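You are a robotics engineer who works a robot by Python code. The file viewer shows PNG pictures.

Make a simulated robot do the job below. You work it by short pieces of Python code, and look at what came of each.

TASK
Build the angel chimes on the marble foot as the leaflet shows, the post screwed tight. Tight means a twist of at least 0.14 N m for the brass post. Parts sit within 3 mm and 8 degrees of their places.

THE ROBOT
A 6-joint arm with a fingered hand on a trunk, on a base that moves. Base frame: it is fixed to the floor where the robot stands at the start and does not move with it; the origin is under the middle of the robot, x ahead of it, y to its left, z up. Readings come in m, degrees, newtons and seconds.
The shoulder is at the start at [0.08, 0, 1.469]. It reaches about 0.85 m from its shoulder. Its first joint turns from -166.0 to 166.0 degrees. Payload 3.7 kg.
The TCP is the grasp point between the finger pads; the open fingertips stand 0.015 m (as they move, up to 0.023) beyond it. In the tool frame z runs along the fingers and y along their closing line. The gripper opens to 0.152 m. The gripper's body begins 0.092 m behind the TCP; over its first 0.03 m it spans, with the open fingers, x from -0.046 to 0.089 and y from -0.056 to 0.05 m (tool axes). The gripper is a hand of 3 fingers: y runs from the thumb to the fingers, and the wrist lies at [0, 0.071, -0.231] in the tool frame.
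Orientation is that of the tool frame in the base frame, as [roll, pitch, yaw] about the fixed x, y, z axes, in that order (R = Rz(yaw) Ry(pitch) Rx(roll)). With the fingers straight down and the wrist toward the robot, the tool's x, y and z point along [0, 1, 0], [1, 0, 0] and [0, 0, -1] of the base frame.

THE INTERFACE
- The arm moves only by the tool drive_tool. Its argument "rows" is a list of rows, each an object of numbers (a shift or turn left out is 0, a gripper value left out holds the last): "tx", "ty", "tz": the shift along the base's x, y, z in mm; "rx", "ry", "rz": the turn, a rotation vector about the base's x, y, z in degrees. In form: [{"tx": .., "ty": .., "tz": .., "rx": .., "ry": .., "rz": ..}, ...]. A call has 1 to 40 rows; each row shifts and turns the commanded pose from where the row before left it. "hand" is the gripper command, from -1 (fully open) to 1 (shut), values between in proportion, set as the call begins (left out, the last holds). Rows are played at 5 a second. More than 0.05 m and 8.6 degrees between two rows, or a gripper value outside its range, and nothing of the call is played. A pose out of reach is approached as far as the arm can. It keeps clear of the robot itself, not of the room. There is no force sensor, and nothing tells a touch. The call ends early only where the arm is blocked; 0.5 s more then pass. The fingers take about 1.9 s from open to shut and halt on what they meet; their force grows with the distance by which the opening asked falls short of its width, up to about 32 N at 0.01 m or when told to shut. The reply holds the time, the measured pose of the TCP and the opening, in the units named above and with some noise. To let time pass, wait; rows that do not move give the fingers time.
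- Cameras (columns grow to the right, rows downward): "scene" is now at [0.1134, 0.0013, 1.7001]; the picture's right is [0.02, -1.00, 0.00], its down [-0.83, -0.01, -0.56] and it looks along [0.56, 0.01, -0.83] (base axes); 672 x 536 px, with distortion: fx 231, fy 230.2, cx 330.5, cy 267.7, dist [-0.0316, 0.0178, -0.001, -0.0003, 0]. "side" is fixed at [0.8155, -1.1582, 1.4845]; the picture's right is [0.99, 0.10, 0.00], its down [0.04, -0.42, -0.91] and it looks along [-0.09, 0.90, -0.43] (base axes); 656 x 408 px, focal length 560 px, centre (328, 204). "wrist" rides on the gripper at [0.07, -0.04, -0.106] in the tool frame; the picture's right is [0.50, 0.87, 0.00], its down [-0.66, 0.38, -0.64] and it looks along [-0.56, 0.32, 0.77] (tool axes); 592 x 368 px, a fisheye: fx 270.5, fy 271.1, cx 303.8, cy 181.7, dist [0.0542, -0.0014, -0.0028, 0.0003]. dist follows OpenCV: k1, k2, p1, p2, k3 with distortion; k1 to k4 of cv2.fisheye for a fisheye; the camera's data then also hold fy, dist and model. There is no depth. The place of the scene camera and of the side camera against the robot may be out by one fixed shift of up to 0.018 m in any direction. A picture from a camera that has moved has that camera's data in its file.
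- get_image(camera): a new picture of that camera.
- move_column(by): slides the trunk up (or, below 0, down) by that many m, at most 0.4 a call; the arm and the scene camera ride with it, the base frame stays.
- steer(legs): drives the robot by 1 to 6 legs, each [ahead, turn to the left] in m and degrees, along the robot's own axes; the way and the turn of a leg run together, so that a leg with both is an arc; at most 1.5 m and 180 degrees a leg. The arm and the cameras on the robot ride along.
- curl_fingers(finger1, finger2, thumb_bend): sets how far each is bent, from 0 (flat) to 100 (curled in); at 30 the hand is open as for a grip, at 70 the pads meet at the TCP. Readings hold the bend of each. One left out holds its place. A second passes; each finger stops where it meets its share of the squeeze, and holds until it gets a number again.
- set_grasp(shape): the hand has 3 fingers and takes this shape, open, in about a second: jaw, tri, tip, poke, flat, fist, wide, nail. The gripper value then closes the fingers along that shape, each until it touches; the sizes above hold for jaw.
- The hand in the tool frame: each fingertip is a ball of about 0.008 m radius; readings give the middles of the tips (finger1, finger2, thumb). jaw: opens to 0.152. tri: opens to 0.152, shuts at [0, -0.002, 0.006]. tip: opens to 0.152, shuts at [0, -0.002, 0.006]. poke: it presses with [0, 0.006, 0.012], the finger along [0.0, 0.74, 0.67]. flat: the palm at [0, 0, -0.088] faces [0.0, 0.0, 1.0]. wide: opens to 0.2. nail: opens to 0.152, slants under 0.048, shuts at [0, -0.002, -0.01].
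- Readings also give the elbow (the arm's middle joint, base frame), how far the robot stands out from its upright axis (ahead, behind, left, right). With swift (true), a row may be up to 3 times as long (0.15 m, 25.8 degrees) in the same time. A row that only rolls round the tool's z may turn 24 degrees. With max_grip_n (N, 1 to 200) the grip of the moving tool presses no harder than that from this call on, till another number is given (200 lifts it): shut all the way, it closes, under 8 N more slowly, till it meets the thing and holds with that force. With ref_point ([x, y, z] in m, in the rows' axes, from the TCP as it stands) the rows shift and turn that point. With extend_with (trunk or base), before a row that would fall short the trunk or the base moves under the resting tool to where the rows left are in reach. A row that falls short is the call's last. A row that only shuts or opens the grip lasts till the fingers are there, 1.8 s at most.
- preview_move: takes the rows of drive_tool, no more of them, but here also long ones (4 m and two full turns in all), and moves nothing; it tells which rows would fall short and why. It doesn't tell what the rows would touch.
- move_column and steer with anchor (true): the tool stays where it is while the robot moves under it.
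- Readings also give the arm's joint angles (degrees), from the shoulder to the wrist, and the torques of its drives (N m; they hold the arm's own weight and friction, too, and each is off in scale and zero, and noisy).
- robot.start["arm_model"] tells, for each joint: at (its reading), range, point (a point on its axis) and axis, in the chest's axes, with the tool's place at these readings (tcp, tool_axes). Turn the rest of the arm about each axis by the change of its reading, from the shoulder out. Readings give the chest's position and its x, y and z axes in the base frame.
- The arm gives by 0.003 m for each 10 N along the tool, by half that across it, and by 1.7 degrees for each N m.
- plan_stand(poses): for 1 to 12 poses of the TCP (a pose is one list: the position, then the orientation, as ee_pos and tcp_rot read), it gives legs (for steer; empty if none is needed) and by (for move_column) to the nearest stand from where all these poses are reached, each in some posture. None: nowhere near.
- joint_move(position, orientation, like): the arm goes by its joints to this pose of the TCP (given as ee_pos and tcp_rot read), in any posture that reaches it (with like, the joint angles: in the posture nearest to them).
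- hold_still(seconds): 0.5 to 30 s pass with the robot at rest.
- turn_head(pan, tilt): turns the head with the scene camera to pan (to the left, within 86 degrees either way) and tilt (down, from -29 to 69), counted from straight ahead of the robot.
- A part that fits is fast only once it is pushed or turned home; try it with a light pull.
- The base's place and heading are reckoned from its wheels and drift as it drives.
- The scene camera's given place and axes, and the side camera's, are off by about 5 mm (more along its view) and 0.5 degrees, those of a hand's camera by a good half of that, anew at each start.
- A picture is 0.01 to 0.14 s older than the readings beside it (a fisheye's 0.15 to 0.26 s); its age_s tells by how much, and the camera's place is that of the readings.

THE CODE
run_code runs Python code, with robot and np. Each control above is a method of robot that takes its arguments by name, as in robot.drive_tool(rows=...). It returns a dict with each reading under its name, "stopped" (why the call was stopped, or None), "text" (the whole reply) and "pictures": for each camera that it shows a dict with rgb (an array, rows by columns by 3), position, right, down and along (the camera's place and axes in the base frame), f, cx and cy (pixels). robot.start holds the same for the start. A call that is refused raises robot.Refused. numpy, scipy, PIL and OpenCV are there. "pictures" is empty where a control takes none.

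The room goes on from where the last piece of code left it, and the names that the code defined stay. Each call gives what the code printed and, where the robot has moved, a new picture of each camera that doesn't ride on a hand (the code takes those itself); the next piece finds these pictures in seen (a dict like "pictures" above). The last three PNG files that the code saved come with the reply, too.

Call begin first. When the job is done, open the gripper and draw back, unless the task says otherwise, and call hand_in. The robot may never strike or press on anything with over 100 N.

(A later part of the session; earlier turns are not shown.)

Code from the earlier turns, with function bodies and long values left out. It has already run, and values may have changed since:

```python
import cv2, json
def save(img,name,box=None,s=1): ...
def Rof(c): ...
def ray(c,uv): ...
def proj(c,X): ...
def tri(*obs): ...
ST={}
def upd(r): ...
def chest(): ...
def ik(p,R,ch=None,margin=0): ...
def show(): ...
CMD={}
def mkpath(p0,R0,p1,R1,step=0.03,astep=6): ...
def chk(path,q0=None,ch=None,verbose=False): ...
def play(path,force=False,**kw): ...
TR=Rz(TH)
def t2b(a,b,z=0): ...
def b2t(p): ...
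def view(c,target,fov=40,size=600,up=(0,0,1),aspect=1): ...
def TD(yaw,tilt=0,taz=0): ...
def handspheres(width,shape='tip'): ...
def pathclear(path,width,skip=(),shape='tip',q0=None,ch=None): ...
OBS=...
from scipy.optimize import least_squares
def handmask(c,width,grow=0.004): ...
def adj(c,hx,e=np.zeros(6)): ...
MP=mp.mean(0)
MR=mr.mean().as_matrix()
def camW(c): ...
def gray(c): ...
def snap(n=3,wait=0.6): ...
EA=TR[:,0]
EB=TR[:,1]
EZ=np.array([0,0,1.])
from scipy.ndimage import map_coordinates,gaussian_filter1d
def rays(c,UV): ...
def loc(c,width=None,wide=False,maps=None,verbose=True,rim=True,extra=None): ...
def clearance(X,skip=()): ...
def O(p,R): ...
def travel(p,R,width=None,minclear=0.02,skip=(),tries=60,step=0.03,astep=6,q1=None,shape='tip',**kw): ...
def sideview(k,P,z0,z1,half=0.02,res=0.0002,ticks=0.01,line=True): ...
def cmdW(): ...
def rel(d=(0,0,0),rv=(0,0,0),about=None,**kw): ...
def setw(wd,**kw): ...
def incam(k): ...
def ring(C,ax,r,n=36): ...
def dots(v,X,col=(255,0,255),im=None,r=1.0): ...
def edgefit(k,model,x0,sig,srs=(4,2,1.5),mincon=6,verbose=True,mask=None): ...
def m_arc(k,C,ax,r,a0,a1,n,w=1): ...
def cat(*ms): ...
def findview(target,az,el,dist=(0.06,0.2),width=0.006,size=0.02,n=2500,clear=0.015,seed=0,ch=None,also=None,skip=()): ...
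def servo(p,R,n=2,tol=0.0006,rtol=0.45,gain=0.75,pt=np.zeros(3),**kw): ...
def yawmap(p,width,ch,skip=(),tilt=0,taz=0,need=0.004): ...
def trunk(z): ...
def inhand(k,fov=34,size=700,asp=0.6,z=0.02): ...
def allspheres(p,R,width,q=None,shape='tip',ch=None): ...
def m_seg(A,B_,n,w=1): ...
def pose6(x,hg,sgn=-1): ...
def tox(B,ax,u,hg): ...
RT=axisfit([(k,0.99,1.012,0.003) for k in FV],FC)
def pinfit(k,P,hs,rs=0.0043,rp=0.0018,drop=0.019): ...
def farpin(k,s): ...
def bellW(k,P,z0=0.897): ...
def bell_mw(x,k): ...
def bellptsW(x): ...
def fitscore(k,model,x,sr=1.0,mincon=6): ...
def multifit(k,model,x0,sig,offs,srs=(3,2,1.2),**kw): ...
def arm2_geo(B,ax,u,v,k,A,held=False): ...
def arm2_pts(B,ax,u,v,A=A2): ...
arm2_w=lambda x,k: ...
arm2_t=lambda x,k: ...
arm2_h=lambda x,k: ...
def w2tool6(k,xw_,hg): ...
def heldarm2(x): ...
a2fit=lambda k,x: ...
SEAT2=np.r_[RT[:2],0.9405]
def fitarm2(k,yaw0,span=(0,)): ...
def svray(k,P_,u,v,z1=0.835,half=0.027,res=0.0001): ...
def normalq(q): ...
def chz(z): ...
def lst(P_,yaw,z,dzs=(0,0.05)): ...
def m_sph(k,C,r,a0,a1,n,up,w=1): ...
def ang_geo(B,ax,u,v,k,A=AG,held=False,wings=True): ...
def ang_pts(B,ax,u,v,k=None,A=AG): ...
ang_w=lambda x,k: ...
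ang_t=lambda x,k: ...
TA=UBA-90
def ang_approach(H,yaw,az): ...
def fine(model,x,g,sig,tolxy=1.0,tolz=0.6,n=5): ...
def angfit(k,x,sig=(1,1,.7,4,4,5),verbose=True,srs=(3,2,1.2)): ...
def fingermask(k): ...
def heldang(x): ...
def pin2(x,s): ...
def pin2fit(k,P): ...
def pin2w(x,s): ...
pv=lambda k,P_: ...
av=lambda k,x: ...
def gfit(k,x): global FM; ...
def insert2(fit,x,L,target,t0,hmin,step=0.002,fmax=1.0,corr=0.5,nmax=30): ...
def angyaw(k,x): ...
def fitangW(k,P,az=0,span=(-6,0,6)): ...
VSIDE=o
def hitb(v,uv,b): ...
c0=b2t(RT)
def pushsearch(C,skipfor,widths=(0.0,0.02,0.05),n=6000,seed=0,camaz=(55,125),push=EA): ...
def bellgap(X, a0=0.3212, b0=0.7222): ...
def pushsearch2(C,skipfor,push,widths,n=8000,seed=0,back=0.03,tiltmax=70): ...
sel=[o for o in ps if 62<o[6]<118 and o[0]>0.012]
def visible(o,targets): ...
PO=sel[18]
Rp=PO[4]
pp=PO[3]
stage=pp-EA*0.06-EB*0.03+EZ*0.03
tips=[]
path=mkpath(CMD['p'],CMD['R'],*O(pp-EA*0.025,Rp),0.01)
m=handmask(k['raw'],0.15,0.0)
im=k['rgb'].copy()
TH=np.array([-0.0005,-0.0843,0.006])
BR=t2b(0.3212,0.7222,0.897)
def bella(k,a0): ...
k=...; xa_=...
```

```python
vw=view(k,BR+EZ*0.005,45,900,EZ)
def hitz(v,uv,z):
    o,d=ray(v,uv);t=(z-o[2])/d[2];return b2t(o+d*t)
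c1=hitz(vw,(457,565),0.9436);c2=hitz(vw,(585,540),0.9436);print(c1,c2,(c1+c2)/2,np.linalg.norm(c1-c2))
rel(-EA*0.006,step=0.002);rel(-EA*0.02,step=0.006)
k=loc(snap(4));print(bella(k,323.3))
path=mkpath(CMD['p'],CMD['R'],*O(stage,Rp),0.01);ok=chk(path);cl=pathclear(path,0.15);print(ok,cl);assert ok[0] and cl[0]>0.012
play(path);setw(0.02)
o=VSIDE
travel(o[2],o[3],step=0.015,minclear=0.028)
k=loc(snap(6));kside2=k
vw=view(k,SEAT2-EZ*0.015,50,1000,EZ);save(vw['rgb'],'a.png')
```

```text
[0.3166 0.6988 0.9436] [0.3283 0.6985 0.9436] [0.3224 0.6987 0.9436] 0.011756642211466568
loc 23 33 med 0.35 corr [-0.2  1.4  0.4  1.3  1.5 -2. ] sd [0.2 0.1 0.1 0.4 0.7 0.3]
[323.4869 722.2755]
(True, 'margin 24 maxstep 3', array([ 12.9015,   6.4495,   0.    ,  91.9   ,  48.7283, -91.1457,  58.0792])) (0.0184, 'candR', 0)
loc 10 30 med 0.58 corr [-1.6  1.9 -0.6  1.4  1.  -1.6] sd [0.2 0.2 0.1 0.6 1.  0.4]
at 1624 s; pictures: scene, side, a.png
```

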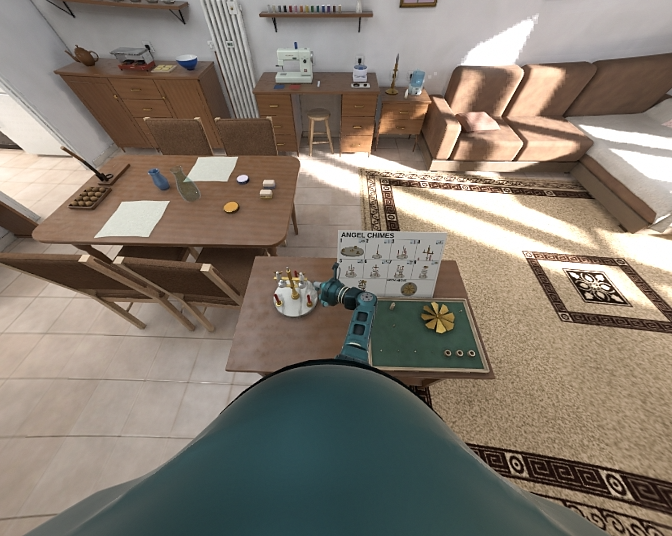

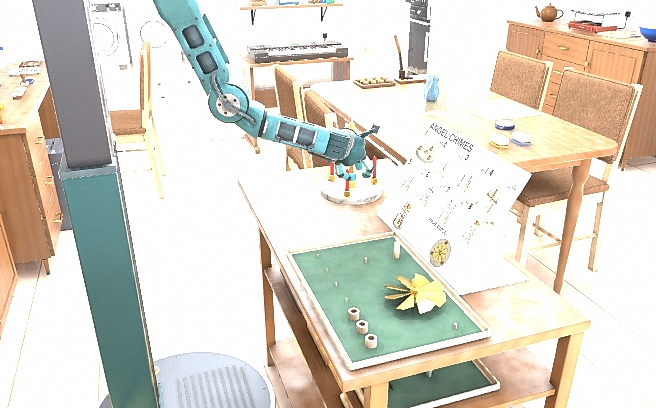

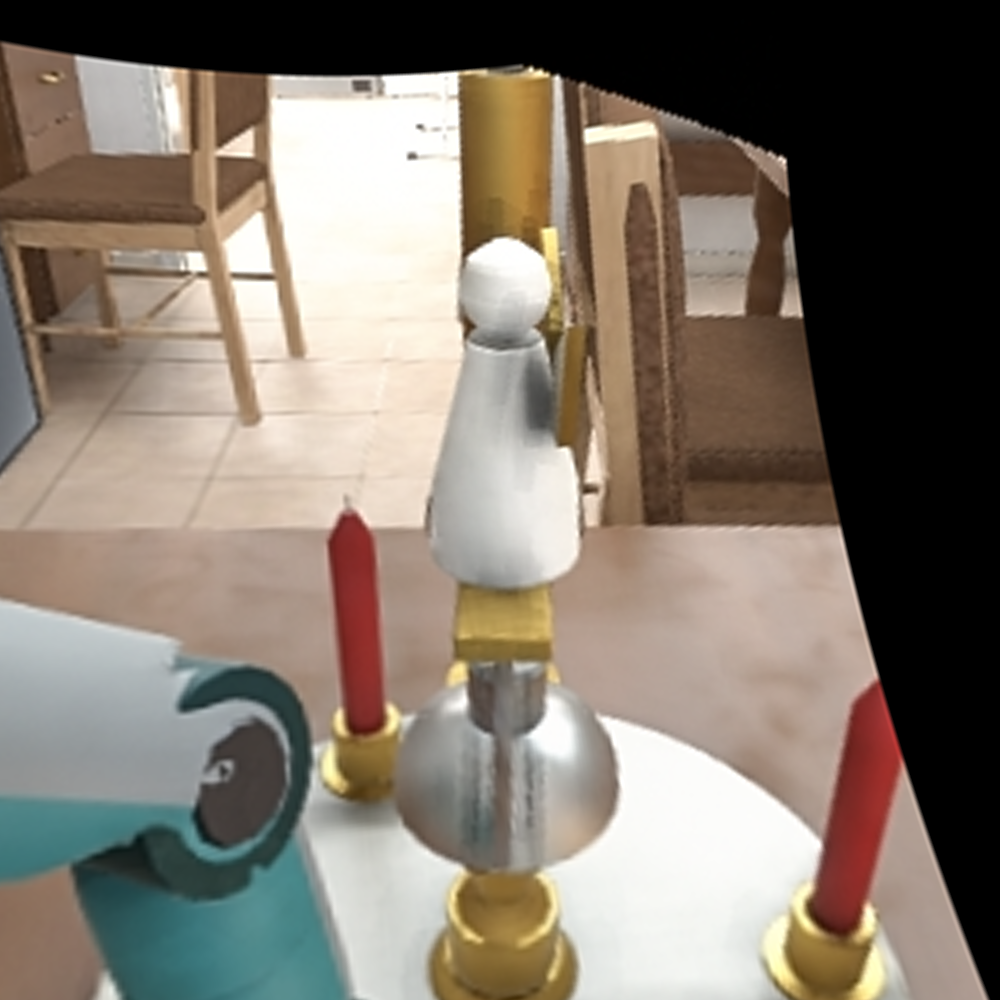

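```python
for nm,uv,db in(('tube',(506,150),0),('barend',(503,648),-0.064),('angel',(505.5,530),-0.044),('head',(505,285),-0.044),('bell',(507,785),-0.04),('knob',(507,700),-0.04),('base',(503,965),0),('striker',(503,760),-0.0613)):
    X=hitb(vw,uv,c0[1]+db);print(nm,(X*1000).round(1),'da %.1f'%((X[0]-c0[0])*1000))
for n_,a_ in(('bellR',0.3234),('bellR2',0.3234),('bellRk',0.3234),('stR',0.3228),('angR',0.323),('bellL',0.3238),('bellLk',0.3238),('angL',0.324)):
    OBS[n_]=(OBS[n_][0],a_)+tuple(OBS[n_][2:])
OBS['angRw'][1][0]=0.3293;OBS['angLw'][1][0]=0.3303
pc,Rc=cmdW();travel(pc-EB*0.05-EA*0.04+EZ*0.05,Rc,step=0.02)
qb=[q for q in ik(*O(t2b(0.2,0.42,0.98),TD(-160)),None,3) if normalq(q)][0]
travel(t2b(0.2,0.42,0.98),TD(-160),step=0.025,q1=qb,minclear=0.04);show()
FT=t2b(0.2368,0.1698,0.8425)
for z in(1.36,1.41,1.47):
    print(z,yawmap(FT+EZ*0.002,0.03,chz(z),('fan',)),yawmap(FT+EZ*0.06,0.03,chz(z),('fan',)),yawmap(RT+EZ*0.03,0.012,chz(z),('post',)),yawmap(RT+EZ*0.07,0.012,chz(z),('post',)))
```

```text
tube [324.3 762.3 986.1] da 0.9
barend [322.8 698.3 942.1] da -0.7
angel [323.5 718.3 946.2] da 0.0
head [323.3 718.3 980. ] da -0.1
bell [323.9 722.3 896. ] da 0.5
knob [323.8 722.3 913.6] da 0.4
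base [324.1 762.3 798. ] da 0.7
striker [322.8 701.  921.6] da -0.6
t 1635.5 pos [0.7701, 0.058, 0.9808] rot [179.9, 0.4, -135.2] w 0.0197 q [16.5, 12.7, 0.0, 99.6, -31.2, -86.5, -131.1] base [0.2877, 0.0165, 25.6] chz 1.4706 stopped None
1.36 |......|.ooo..|ooo...|......|......|. |....oo|oooo..|ooooo.|......|......|. |......|....oo|oooo..|.ooooo|o.....|. |......|.....o|oooo..|.ooooo|......|.
1.41 |......|......|......|......|......|. |......|.ooo..|ooo...|......|......|. |......|...ooo|oooo..|.ooooo|oo....|. |......|....oo|oooo..|.ooooo|o.....|.
1.47 |......|......|......|......|......|. |......|......|......|......|......|. |....o.|oooooo|oooo..|oooooo|ooooo.|. |......|..oooo|oooo..|.ooooo|ooo...|.
at 1635 s; pictures: scene, side
```

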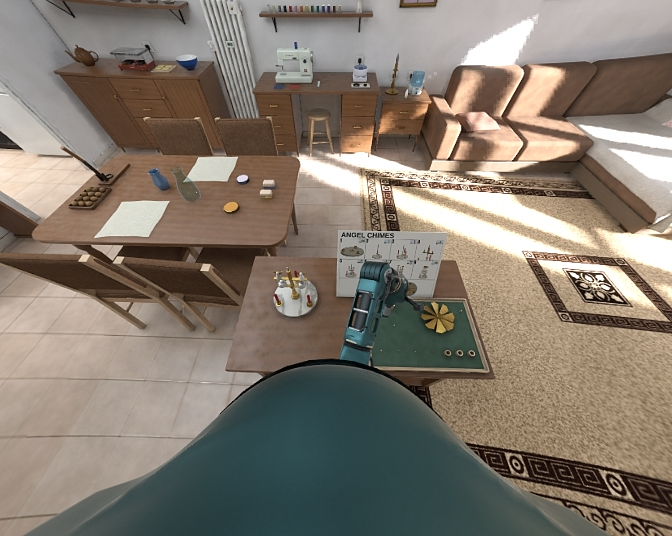

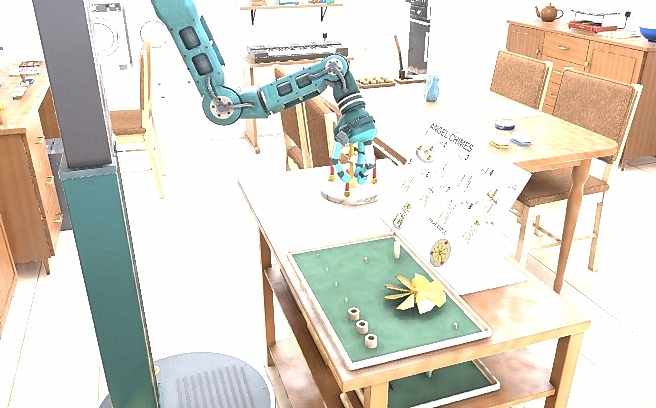

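```python
trunk(1.33);setw(0.03)
print(yawmap(FT+EZ*0.002,0.03,chest(),('fan',)),yawmap(FT+EZ*0.06,0.03,chest(),('fan',)))
vs=[o for o in findview(FT-EZ*0.025,(-100,0),(0,22),dist=(0.10,0.19),width=0.03,size=0.04,n=6000,clear=0.025) if normalq(o[4])]
print(len(vs))
for o in vs[:10]: print(round(o[1],3),b2t(o[2]),o[4].round(0),b2t(o[2]+o[3]@MP))
```

```text
|......|oooo..|oooo..|......|......|. |....oo|oooo..|oooooo|......|......|.
25
0.164 [0.258  0.2415 0.9092] [ 52.  14.   0.  89.  14. -63. -68.] [0.1374 0.2883 0.8714]
0.17 [0.2233 0.2468 0.9021] [  60.   19.    0.   83.   25.  -70. -102.] [0.0919 0.2396 0.8732]
0.171 [0.266  0.2428 0.8976] [ 42.  13.   0.  93. -11. -67. -51.] [0.1486 0.3047 0.8738]
0.171 [0.3077 0.2223 0.9   ] [ 30.  23.   0.  78. -31. -77. -12.] [0.2303 0.3301 0.877 ]
0.173 [0.2805 0.2289 0.9187] [ 32.  11.   0.  88. -28. -59.  -1.] [0.2188 0.3353 0.8636]
0.174 [0.2628 0.2515 0.9036] [ 50.  16.   0.  89.  10. -72. -66.] [0.1381 0.298  0.8822]
0.174 [0.1848 0.1074 0.9028] [ 48.  16.   0.  80. -51. -50. -40.] [0.073  0.1776 0.8758]
0.178 [0.2778 0.2347 0.9121] [ 30.  12.   0.  88. -32. -66.  -5.] [0.2074 0.3391 0.8641]
0.181 [0.231  0.266  0.8981] [ 55.  16.   0.  91.  15. -72. -93.] [0.0974 0.2661 0.8804]
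0.182 [0.1803 0.2617 0.8857] [  64.   21.    0.   81.   33.  -72. -139.] [0.0661 0.1907 0.8771]
at 1639 s; pictures: scene, side
```

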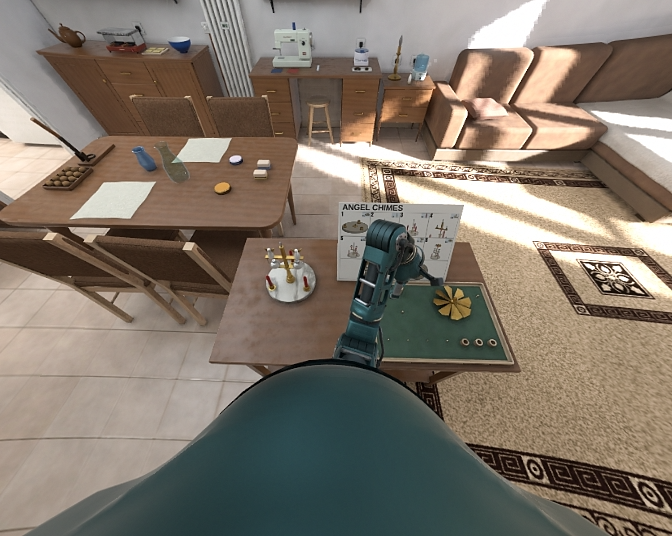

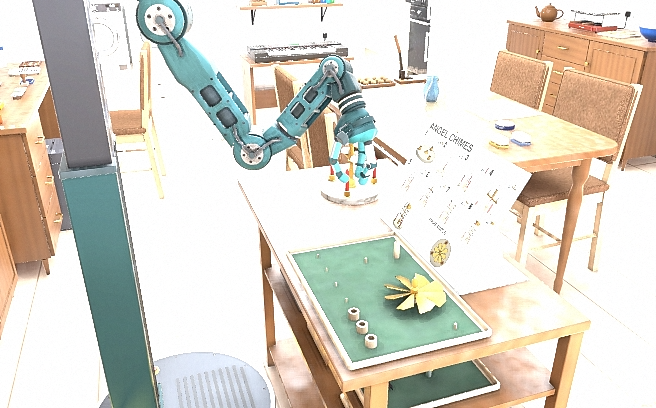

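```python
o=vs[0]
travel(o[2],o[3],step=0.02,minclear=0.03,q1=min(ik(*O(o[2],o[3]),None,3),key=lambda q:np.abs(q-o[4]).sum()))
kf1=loc(snap(6),rim=False);print(b2t(kf1['position']))
save(sideview(kf1,FT,0.775,0.86,half=0.075,res=0.00012,ticks=0.005),'a.png')
R=TD(-165);q1=[q for q in ik(*O(FT+EZ*0.07,R),None,3) if normalq(q)][0]
travel(FT+EZ*0.07,R,step=0.02,q1=q1,minclear=0.03)
kf2=loc(snap(6),rim=False)
save(view(kf2,FT-EZ*0.02,48,900,EZ)['rgb'],'b.png');show()
```

```text
loc 55 0 med 0.16 corr [-0.9  1.2  0.6  0.8 -2.  -1.3] sd [0.1 0.1 0.1 0.2 0.5 0.4]
[0.1361 0.2897 0.8711]
loc: too few features
t 1647.9 pos [0.9135, -0.1538, 0.9106] rot [179.7, 0.0, -139.8] w 0.0295 q [41.7, 45.4, 0.0, 57.4, -22.2, -69.6, -144.9] base [0.2877, 0.0165, 25.6] chz 1.3327 stopped None
at 1648 s; pictures: scene, side, a.png, b.png
```

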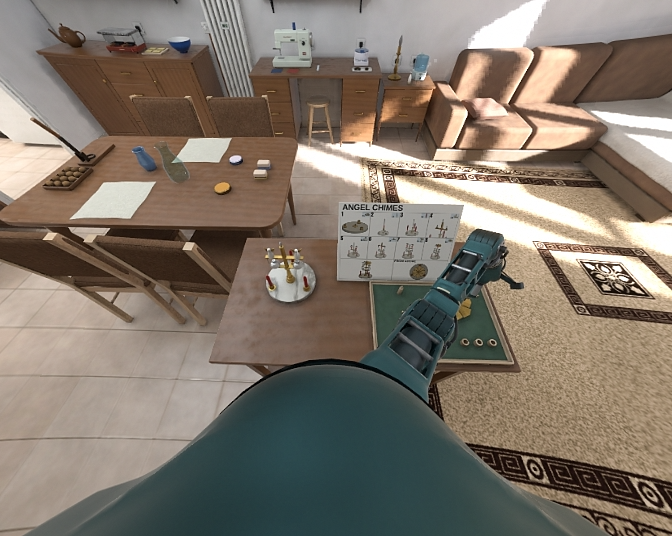

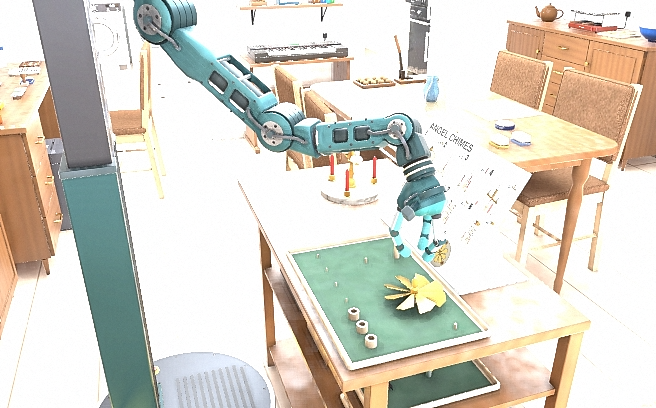

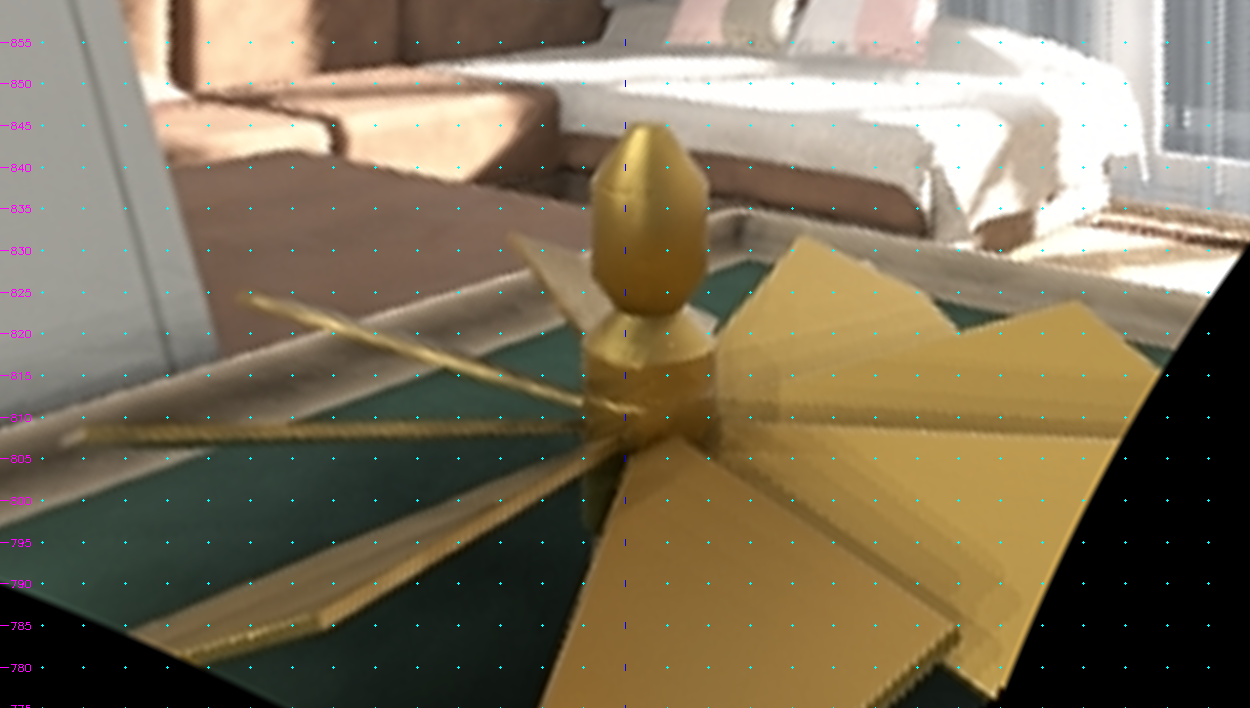

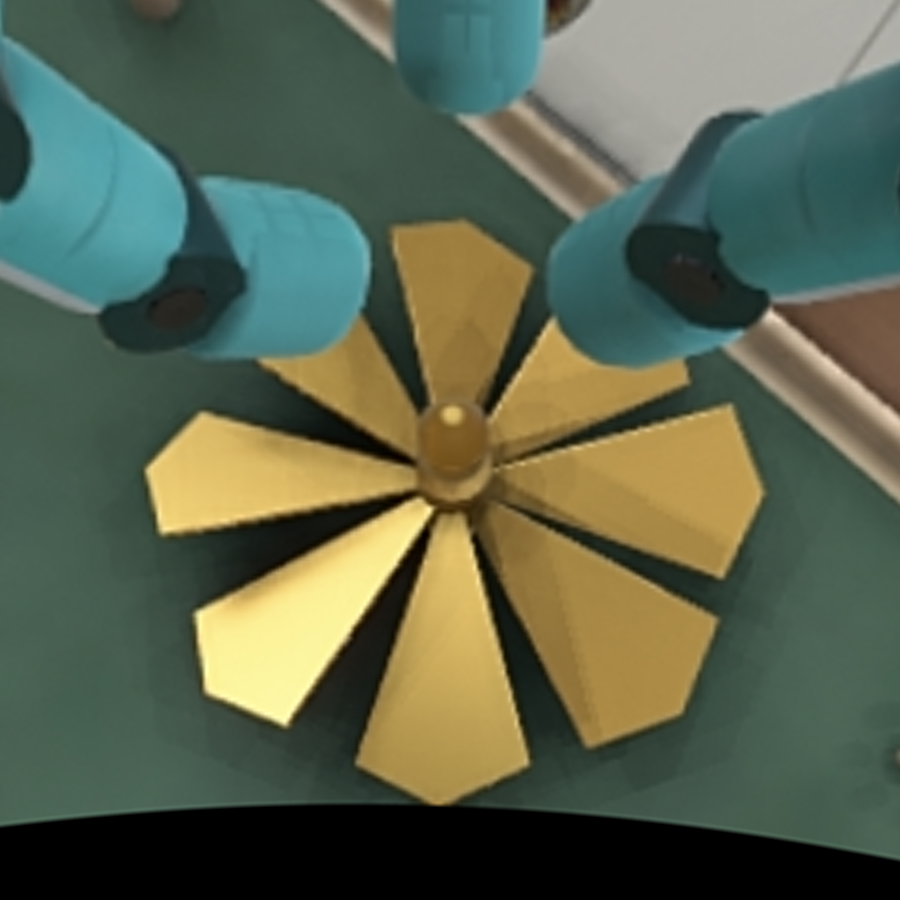

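```python
vf=view(kf2,FT-EZ*0.02,48,900,EZ)
# blade index counter-clockwise from above, starting with the far one; side -1 = clockwise corner, +1 = counter-clockwise corner
OB=[(0,1,(392,228)),(0,0,(465,220)),(0,-1,(532,267)),(2,-1,(203,411)),(2,0,(146,470)),(2,1,(162,535)),(3,-1,(194,613)),(3,0,(205,692)),(3,1,(288,727)),(4,-1,(356,765)),(4,1,(530,765)),(5,-1,(587,748)),(5,0,(684,714)),(5,1,(718,619)),(6,-1,(723,578)),(6,0,(765,492)),(6,1,(733,405)),(7,-1,(689,383))]
def bl(C,yaw,i,s,r1,w,be,r2):
    t=np.radians(yaw+45*i);e=np.array([np.cos(t),np.sin(t),0]);f=np.cross(EZ,e)
    return C+(e*r2 if s==0 else e*r1+s*w*(f*np.cos(np.radians(be))+EZ*np.sin(np.radians(be))))
def res(p):
    C=np.r_[p[:2],p[7]]*1e-3;X=np.array([bl(C,p[2],i,s,p[3]*1e-3,p[4]*1e-3,p[5],p[6]*1e-3) for i,s,_ in OB]+[np.r_[C[:2],0.845]])
    return np.r_[(proj(vf,X)-np.array([u for _,_,u in OB]+[(452,415)])).ravel()]
so=least_squares(res,np.r_[FT[:2]*1000,TA+45,60,19,-25,68,809]);p=so.x;print(p.round(2),np.abs(so.fun).mean(),b2t(np.r_[p[:2],p[7]]*1e-3),'yaw',p[2]-TA)
C=np.r_[p[:2],p[7]]*1e-3
X=np.array([bl(C,p[2],i,s,p[3]*1e-3,p[4]*1e-3,p[5],p[6]*1e-3) for i in range(8) for s in(-1,0,1)])
top,r_=tri(svray(kf1,FT,648,125,0.86,0.075,0.00012),(vf,(452,415)));print(b2t(top),r_)
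save(dots(view(kf1,FT-EZ*0.025,50,900,EZ,1.3),np.r_[X,[np.r_[C[:2],0.845]]],r=2),'a.png')
```

```text
[ 908.46 -161.69   69.31   60.18   19.02   23.28   68.44  809.42] 0.8471545091428695 [0.236  0.1678 0.8094] yaw 44.9218372078267
[0.2353 0.1678 0.8451] [0.0004 0.0004]
at 1648 s; pictures: a.png
```

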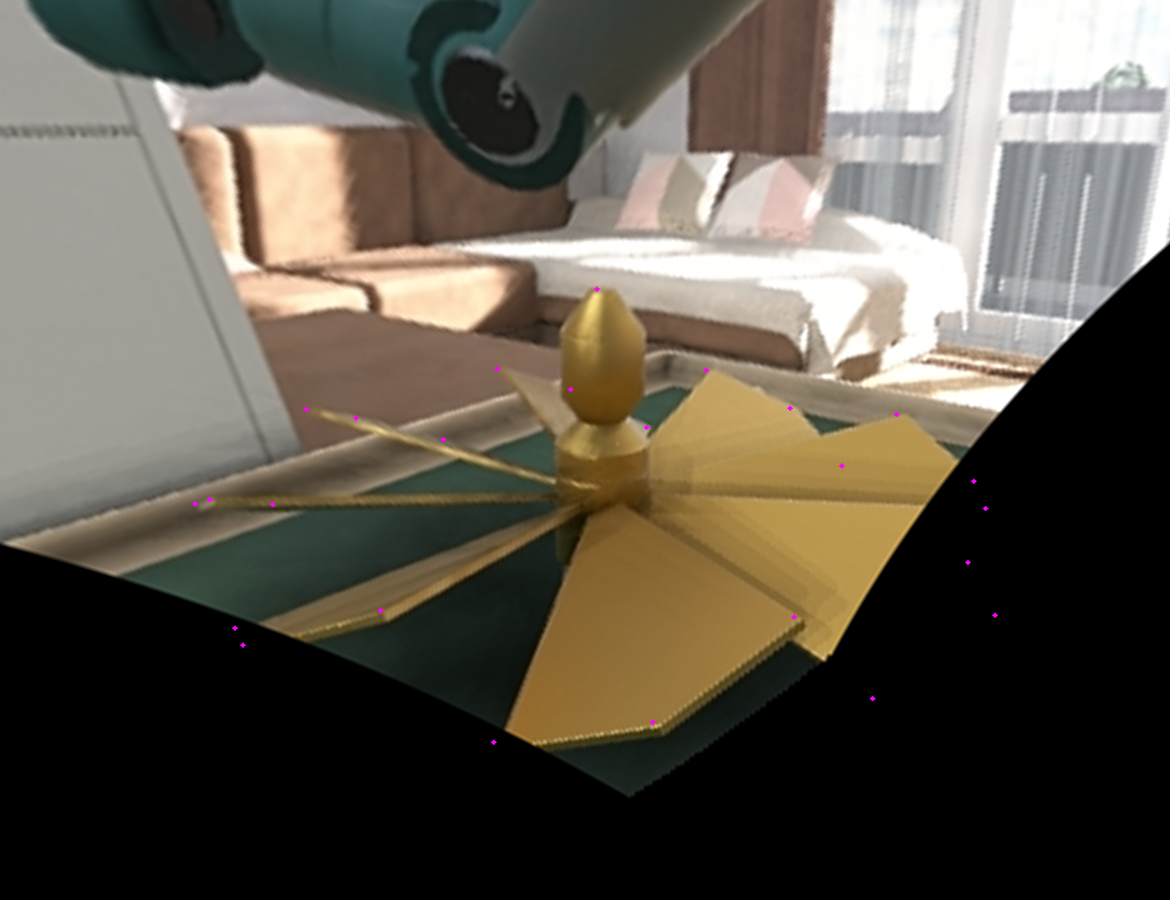

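```python
HF=0.0365
FN=dict(r1=60.2,w=19.0,be=23.3,r2=68.4,hm=12.3,w0=2.2,r0=8.0)
def fan_geo(B,ax,u,v,k,A=None,knob=True,pts=False):
    A=FN if A is None else A;C=B+ax*A['hm']*1e-3;ms=[];cb,sb=np.cos(np.radians(A['be'])),np.sin(np.radians(A['be']))
    for i in range(8):
        t=np.radians(45*i);e=u*np.cos(t)+v*np.sin(t);f=np.cross(ax,e)*cb+ax*sb;P_=lambda r,w:C+(e*r+f*w)*1e-3
        for s in(-1,1):
            a_,b_,c_=P_(A['r0'],s*A['w0']),P_(A['r1'],s*A['w']),P_(A['r2'],0)
            ms+=[m_seg(a_+(b_-a_)*0.3,a_+(b_-a_)*0.93,5),m_seg(b_+(c_-b_)*0.2,b_+(c_-b_)*0.8,3)]
    if knob: ms+=[m_arc(k,B+ax*0.048,ax,0.0021,0,315,8,0.7)]
    return cat(*ms)
fan_t=lambda x,k:fan_geo(*pose6(x,HF),k)
fan_w=lambda x,k:fan_geo(*pose6(x,HF,1),k)
def fan_pts(B,ax,u,v,k): return np.r_[fan_geo(B,ax,u,v,k)[0],ring(B+ax*0.041,ax,0.007,14),ring(B+ax*0.022,ax,0.0078,14)]
KN=np.r_[C[:2],0.8335];k=kf2
x0=tox(k['Rt'].T@(KN-EZ*HF-k['pt']),k['Rt'].T@EZ,k['Rt'].T@np.array([np.cos(np.radians(p[2])),np.sin(np.radians(p[2])),0]),HF);print(x0.round(1))
ks_=['r1','w','be','r2','w0']
mm=lambda x,kk:fan_geo(*pose6(x[:6],HF),kk,{**FN,**dict(zip(ks_,x[6:]))})
xx=edgefit(incam(k),mm,np.r_[x0,[FN[a] for a in ks_]],[1,1,.3,.5,.5,2,1,1,2,1,1],srs=(3,2,1.2),mask=fingermask(k))
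FN.update(dict(zip(ks_,xx[6:])));xf=xx[:6]
LASTK=[k];rel(CMD['R']@(xf[:3]-[0,1,40])*1e-3,step=0.008);k=loc(snap(4),rim=False,verbose=False);c0_=LASTK[0];LASTK[0]=k
x0=xf.copy();x0[:3]=k['Rt'].T@(c0_['pt']+c0_['Rt']@(xf[:3]*1e-3)-k['pt'])*1000
xf=multifit(incam(k),fan_t,x0,[2,2,1.5,.5,.5,1],[(a,b,0) for a in(-2,0,2) for b in(-2,0,2)],srs=(3,2,1.2),mask=fingermask(k));print('pred',x0.round(1))
save(dots(inhand(k,62,900,1,0.06),fan_pts(*pose6(xf,HF),incam(k))),'a.png');show()
```

```text
[  4.   -1.1  78.1   0.1   0.2 150.3]
edgefit 119 / 136 med px 0.10 [  4.17  -0.7   78.07   0.36   0.53 150.37  60.29  19.26  23.44  68.39   3.31] sd [0.13 0.11 0.29 0.17 0.18 0.06 0.16 0.11 0.52 0.18 0.13]
loc: too few features
   9.37 [ -1.4   2.5  40.5   0.4   0.5 150.4]
   9.36 [ -1.4   2.5  40.5   0.4   0.4 150.4]
   9.36 [ -1.4   2.5  40.5   0.4   0.4 150.4]
pred [ -2.6   2.1  40.9   0.4   0.5 150.4]
t 1650.0 pos [0.9108, -0.1597, 0.8734] rot [179.7, 0.0, -139.8] w 0.0295 q [42.4, 45.0, 0.0, 50.0, -23.2, -62.2, -142.3] base [0.2877, 0.0165, 25.6] chz 1.3327 stopped None
at 1650 s; pictures: scene, side, a.png
```

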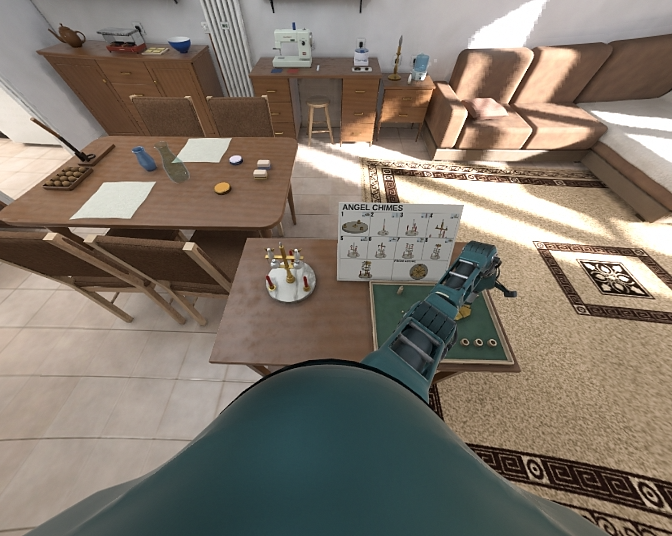

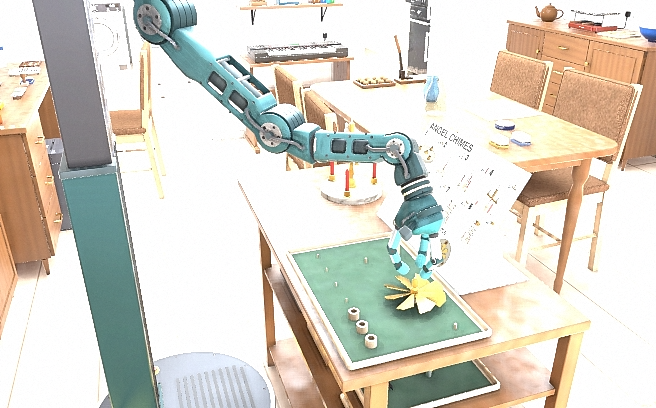

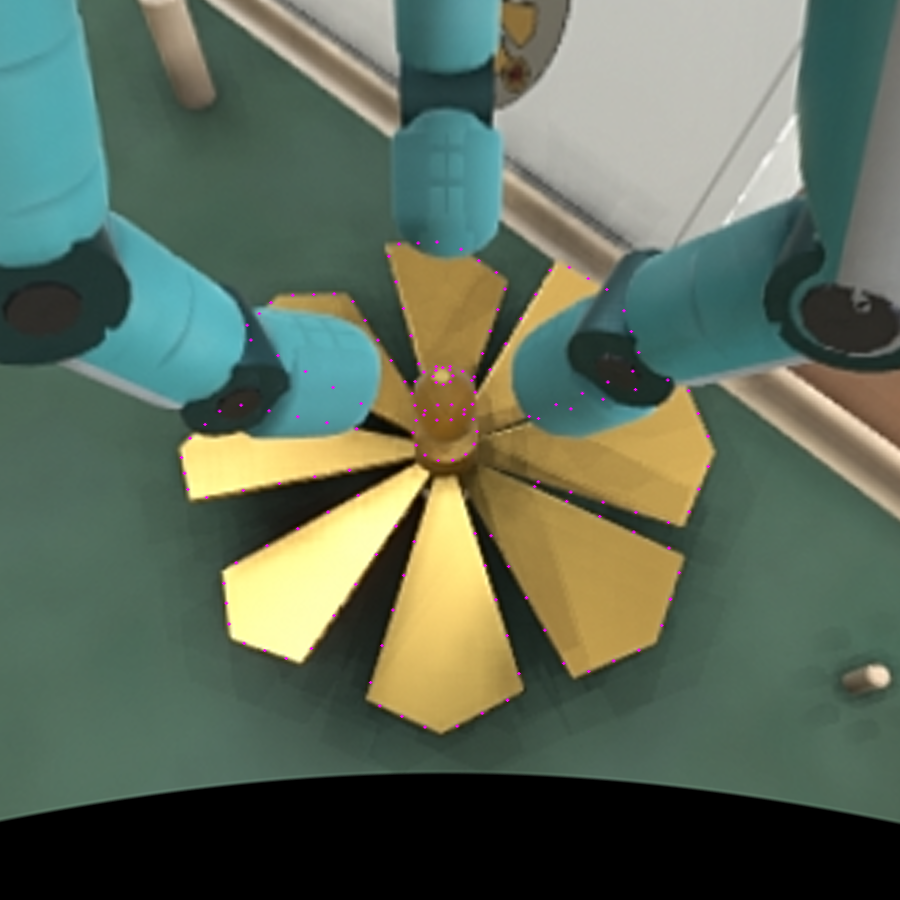

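```python
FANW=k['pt']+k['Rt']@(xf[:3]*1e-3);FANCMD=(CMD['p'].copy(),CMD['R'].copy());OBS['fan']=('c',0.2356,0.1678,0.069,0.78,0.818);OBS['fank']=('c',0.2356,0.1678,0.008,0.78,0.846)
rel(EZ*0.04,step=0.015);trunk(1.355);setw(0.010)
RF=TD(-120);GF=np.array([0,0.001,0.006+HF])
pF=RT+EZ*0.003-RF@GF
for h in(-0.022,0,0.03): print([q.round(0) for q in ik(*O(pF+EZ*h,RF),None,2) if normalq(q)])
travel(t2b(0.2,0.4,1.0),TD(-150),step=0.03,minclear=0.035)
travel(t2b(0.27,0.62,1.07),TD(-125),step=0.03,minclear=0.035)
travel(pF,RF,step=0.015,minclear=0.03)
k=servo(pF,RF,n=3,pt=GF,tol=0.0005)
kr=loc(snap(10));show()
save(dots(kr,np.r_[ring(RT,EZ,0.0015,6),ring(np.r_[RT[:2],0.9981],EZ,0.00675,12)],r=0.6),'a.png',None,2)
save(dots(view(kr,RT,12,600,EZ),np.r_[ring(RT,EZ,0.0015,8),ring(RT-EZ*0.0018,EZ,0.003,14),ring(np.r_[RT[:2],0.9981],EZ,0.00675,24)]),'b.png')
```

```text
[array([ -25.,   44.,    0.,   86.,  -33., -103., -140.])]
[array([ -25.,   47.,    0.,   87.,  -33., -105., -142.])]
[array([ -25.,   50.,    0.,   88.,  -34., -109., -144.])]
Traceback (most recent call last):
  File "code201", line 7, in <module>
    travel(t2b(0.27,0.62,1.07),TD(-125),step=0.03,minclear=0.035)
    ~~~~~~^^^^^^^^^^^^^^^^^^^^^^^^^^^^^^^^^^^^^^^^^^^^^^^^^^^^^^^
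  File "code24", line 6, in pickq
    if not so: raise RuntimeError('no ik')
               ^^^^^^^^^^^^^^^^^^^^^^^^^^^
RuntimeError: no ik
at 1655 s; pictures: scene, side
```

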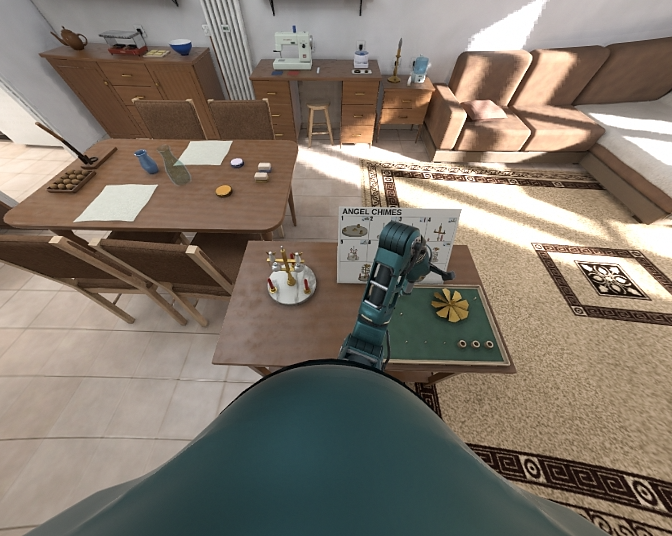

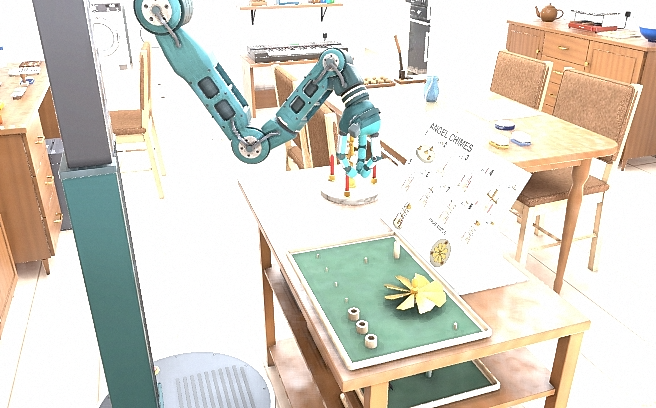

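```python
trunk(1.45)
travel(t2b(0.27,0.62,1.07),TD(-130),step=0.03,minclear=0.035)
travel(pF,RF,step=0.015,minclear=0.03)
k=servo(pF,RF,n=3,pt=GF,tol=0.0005)
kr=loc(snap(10));show()
save(dots(kr,np.r_[ring(RT,EZ,0.0015,6),ring(np.r_[RT[:2],0.9981],EZ,0.00675,12)],r=0.6),'a.png',None,2)
save(dots(view(kr,RT,12,600,EZ),np.r_[ring(RT,EZ,0.0015,8),ring(RT-EZ*0.0018,EZ,0.003,14),ring(np.r_[RT[:2],0.9981],EZ,0.00675,24)]),'b.png')
```

```text
err mm [-1.3 -2.9 -2.3] deg [0.07 0.36 0.13] n 16
  err mm [-0.6 -0.  -0.2] deg [0.04 0.34 0.15] n 17
  err mm [-0.9  0.7 -0. ] deg [0.12 0.28 0.13] n 17
  err mm [-0.9  0.7 -0.1] deg [0.12 0.27 0.13] n 17
loc 7 43 med 0.21 corr [-0.7  1.2  0.4  0.8  0.8  0.1] sd [0.4 0.4 0.3 1.  1.  1.1]
t 1666.0 pos [0.7378, 0.4168, 1.0656] rot [-179.7, 0.1, -94.9] w 0.0092 q [-25.1, 37.6, 0.0, 80.7, -32.1, -92.1, -133.4] base [0.2877, 0.0165, 25.6] chz 1.4522 stopped None
at 1666 s; pictures: scene, side, a.png, b.png
```

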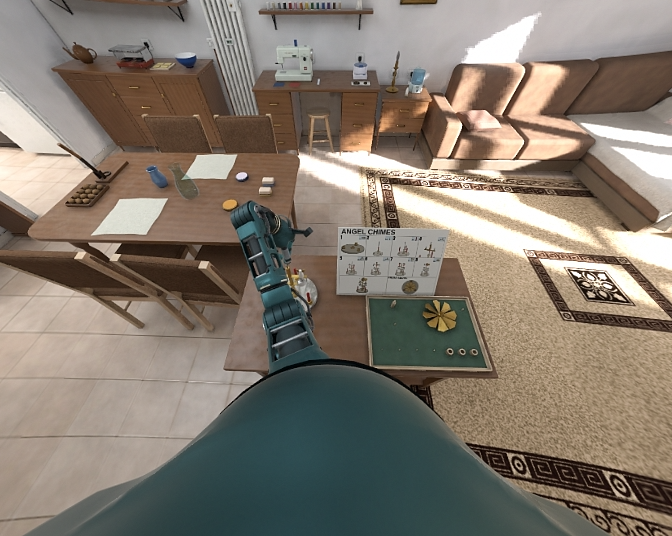

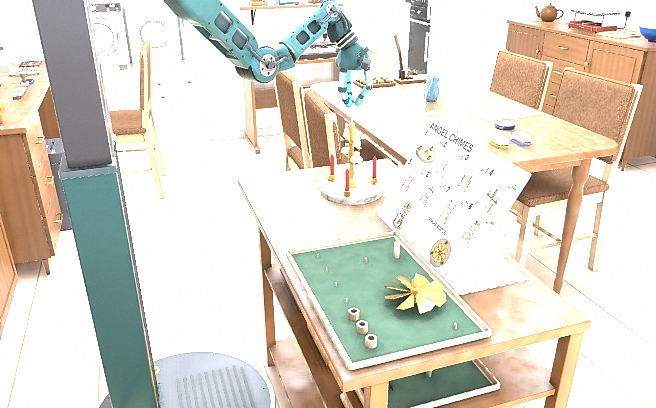

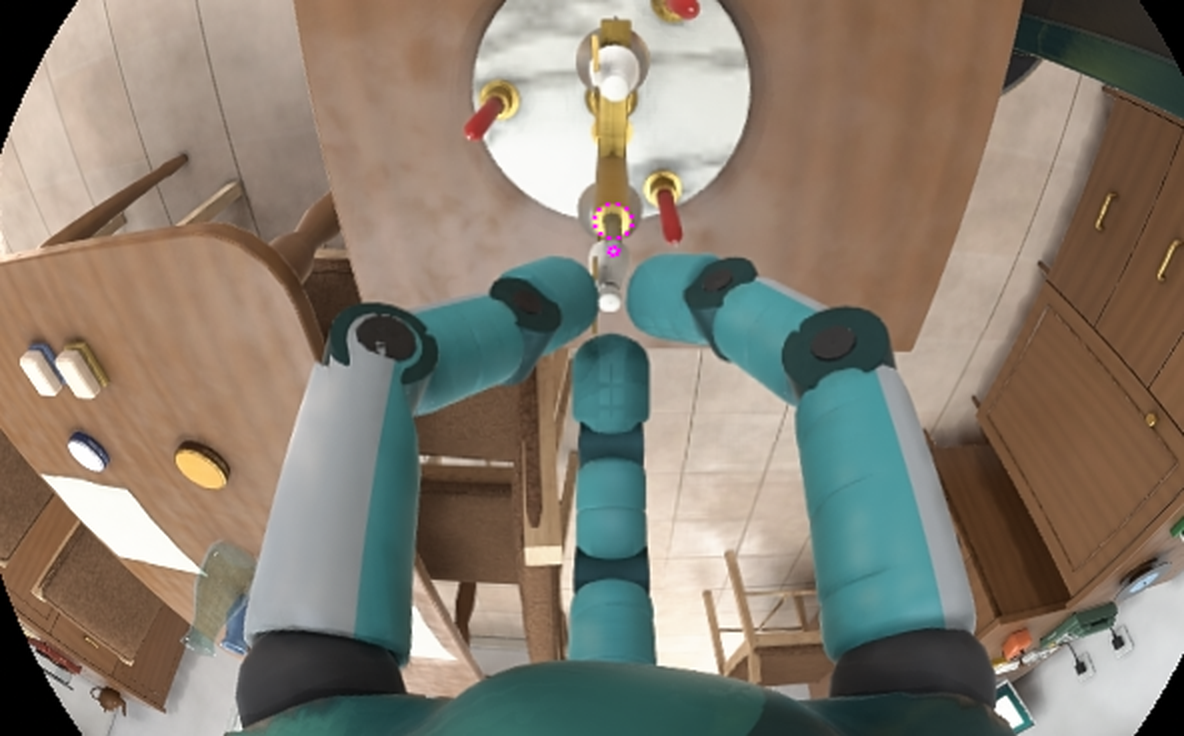

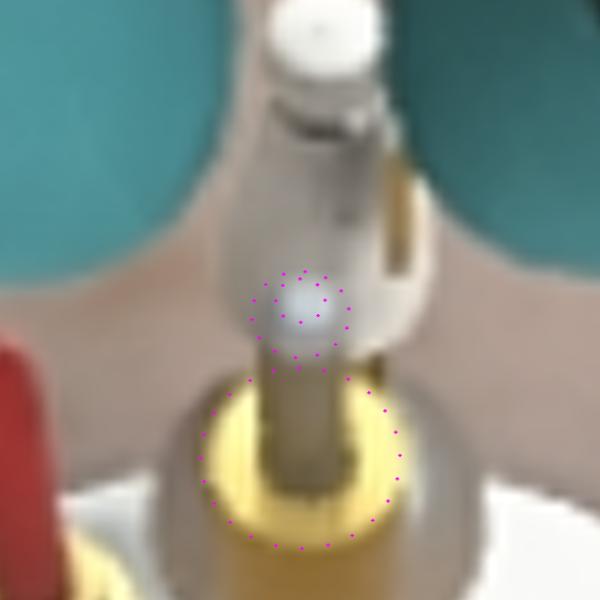

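```python
RTr=RT+EA*0.0003-EB*0.0002
def fanmask(x,grow=5):
    B,ax,u,v=pose6(x,HF);A=FN;C=B+ax*A['hm']*1e-3;cb,sb=np.cos(np.radians(A['be'])),np.sin(np.radians(A['be']));m=np.zeros((368,592),np.uint8);kk=incam(kr);X=[]
    for i in range(8):
        t=np.radians(45*i);e=u*np.cos(t)+v*np.sin(t);f=np.cross(ax,e)*cb+ax*sb
        X+=[C+(e*r+f*w)*1e-3 for r,w in((A['r1'],-A['w']),(A['r2'],0),(A['r1'],A['w']))]
    cv2.fillConvexPoly(m,cv2.convexHull(proj(kk,np.array(X)).astype(np.int32)),255);return cv2.dilate(m,np.ones((2*grow+1,2*grow+1),np.uint8))
def dog(c,s):
    g=np.log(gray(c)+15);return cv2.GaussianBlur(g,(0,0),s)-cv2.GaussianBlur(g,(0,0),s*2.5)
uu,vv=np.meshgrid(np.arange(592),np.arange(368));UV=np.c_[uu.ravel(),vv.ravel()].astype(float);Dr=rays(kr,UV);o_=kr['position']
def hitplane(z):
    t=(z-o_[2])/np.minimum(Dr[:,2],-0.05);return o_+Dr*t[:,None]
Xt=hitplane(0.7835);Tt=(Xt-t2b(0,0,0))@TR
ontab=((Tt[:,0]>0.007)&(Tt[:,0]<0.543)&(Tt[:,1]<0.985)).reshape(368,592).astype(np.uint8);ontab=cv2.dilate(ontab,np.ones((9,9),np.uint8))>0
din=np.zeros((368,592),np.uint8);cv2.fillPoly(din,[np.array([(0,125),(115,106),(150,130),(175,185),(160,368),(0,368)])],1)
XR=np.where(ontab.ravel()[:,None],Xt,np.where(din.ravel()[:,None]>0,hitplane(0.75),hitplane(0.15)))
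dd=np.linalg.norm(XR-o_,axis=1);XR=np.where((dd>1.6)[:,None],o_+Dr*1.6,XR)
MREF=handmask(kr['raw'],0.0092,0.005)>0
foot=np.zeros((368,592),np.uint8);cv2.circle(foot,(305,45),85,1,-1);cv2.circle(foot,(305,130),40,1,-1);MREF|=foot>0
def loc2(c,fm,verbose=True,k0=None):
    c0=camW(c);mask=cv2.dilate(((handmask(c,c['width'],0.005)>0)|(fm>0)).astype(np.uint8),np.ones((5,5),np.uint8))>0;x=np.zeros(6);SG=np.array([2,2,1,2,2,3.])
    for s in(3,1.5,0.9):
        A=dog(kr,s);I=dog(c,s);gy,gx=np.gradient(cv2.GaussianBlur(A,(0,0),0.5));g=np.hypot(gx,gy)*s
        bad=cv2.dilate(MREF.astype(np.uint8),np.ones((int(3*s)*2+1,)*2,np.uint8))>0;badc=cv2.dilate(mask.astype(np.uint8),np.ones((int(2*s)*2+1,)*2,np.uint8))>0
        sel=((g>0.008)&~bad&(uu>4)&(uu<587)&(vv>3)&(vv<364)&((uu+vv)%(1 if s<2 else 2)==0)).ravel();X=XR[sel];a=A.ravel()[sel]
        q=proj(adj(c0,np.zeros(6),x*1e-3),X);ok=(q[:,0]>4)&(q[:,0]<587)&(q[:,1]>3)&(q[:,1]<364);ok&=~badc[q[:,1].clip(0,367).astype(int),q[:,0].clip(0,591).astype(int)];X=X[ok];a=a[ok]
        Iy,Ix=np.gradient(I);sm=lambda M,q:map_coordinates(M,[q[:,1],q[:,0]],order=1,mode='nearest')
        for it in range(5):
            q=proj(adj(c0,np.zeros(6),x*1e-3),X);r=sm(I,q)-a;G=np.c_[sm(Ix,q),sm(Iy,q)]
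            J=np.stack([((proj(adj(c0,np.zeros(6),(x+e*0.1)*1e-3),X)-q)*G).sum(1)/0.1 for e in np.eye(6)],1)
            sc=1.5*np.median(np.abs(r))+1e-4;w_=1/(1+(r/(2*sc))**2)/(sc*sc*12)
            Hs=J.T@(J*w_[:,None])+np.diag(1/SG**2);x=x-np.linalg.solve(Hs,J.T@(r*w_)+x/SG**2)
    k=adj(c0,np.zeros(6),x*1e-3);k['Rt']=Rof(k).T@MR;k['pt']=k['position']-k['Rt']@MP;k['raw']=c;k['n']=len(X)
    if verbose: print('loc2',len(X),'corr',x.round(1),'sd',np.sqrt(np.diag(np.linalg.inv(Hs))).round(2),'res %.4f'%sc)
    return k
fm=fanmask(np.array([0,1,6,0,0,150.]))
im=kr['rgb'].copy();im[(fm>0)|MREF]//=3;im[cv2.Canny(ontab.astype(np.uint8)*255,50,100)>0]=(255,0,255);save(im,'a.png',None,1.6)
for d in(EZ*0.012+EA*0.003,-EZ*0.012-EA*0.003+EB*0.003,-EB*0.003-EZ*0.008):
    rel(d,step=0.005);c=snap(3);ka_=loc(c,verbose=False);kb_=loc2(c,fm)
    print('  loc2-loc at hub',(TR.T@(kb_['pt']+kb_['Rt']@GF-ka_['pt']-ka_['Rt']@GF)*1000).round(2))
```

```text
loc2 27792 corr [-0.4  1.1  0.4 -0.   1.9  0.9] sd [0.06 0.07 0.05 0.08 0.05 0.04] res 0.0100
  loc2-loc at hub [0.3  0.05 0.3 ]
loc2 26693 corr [ 0.7  1.1  0.4  0.9  0.7 -0.7] sd [0.05 0.06 0.04 0.06 0.04 0.03] res 0.0076
  loc2-loc at hub [ 0.15 -0.14  0.17]
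loc2 27258 corr [-0.3  1.1  0.  -0.8  1.1  1.3] sd [0.05 0.06 0.04 0.07 0.04 0.03] res 0.0087
  loc2-loc at hub [ 0.21  0.15 -0.01]
at 1670 s; pictures: scene, side, a.png
```

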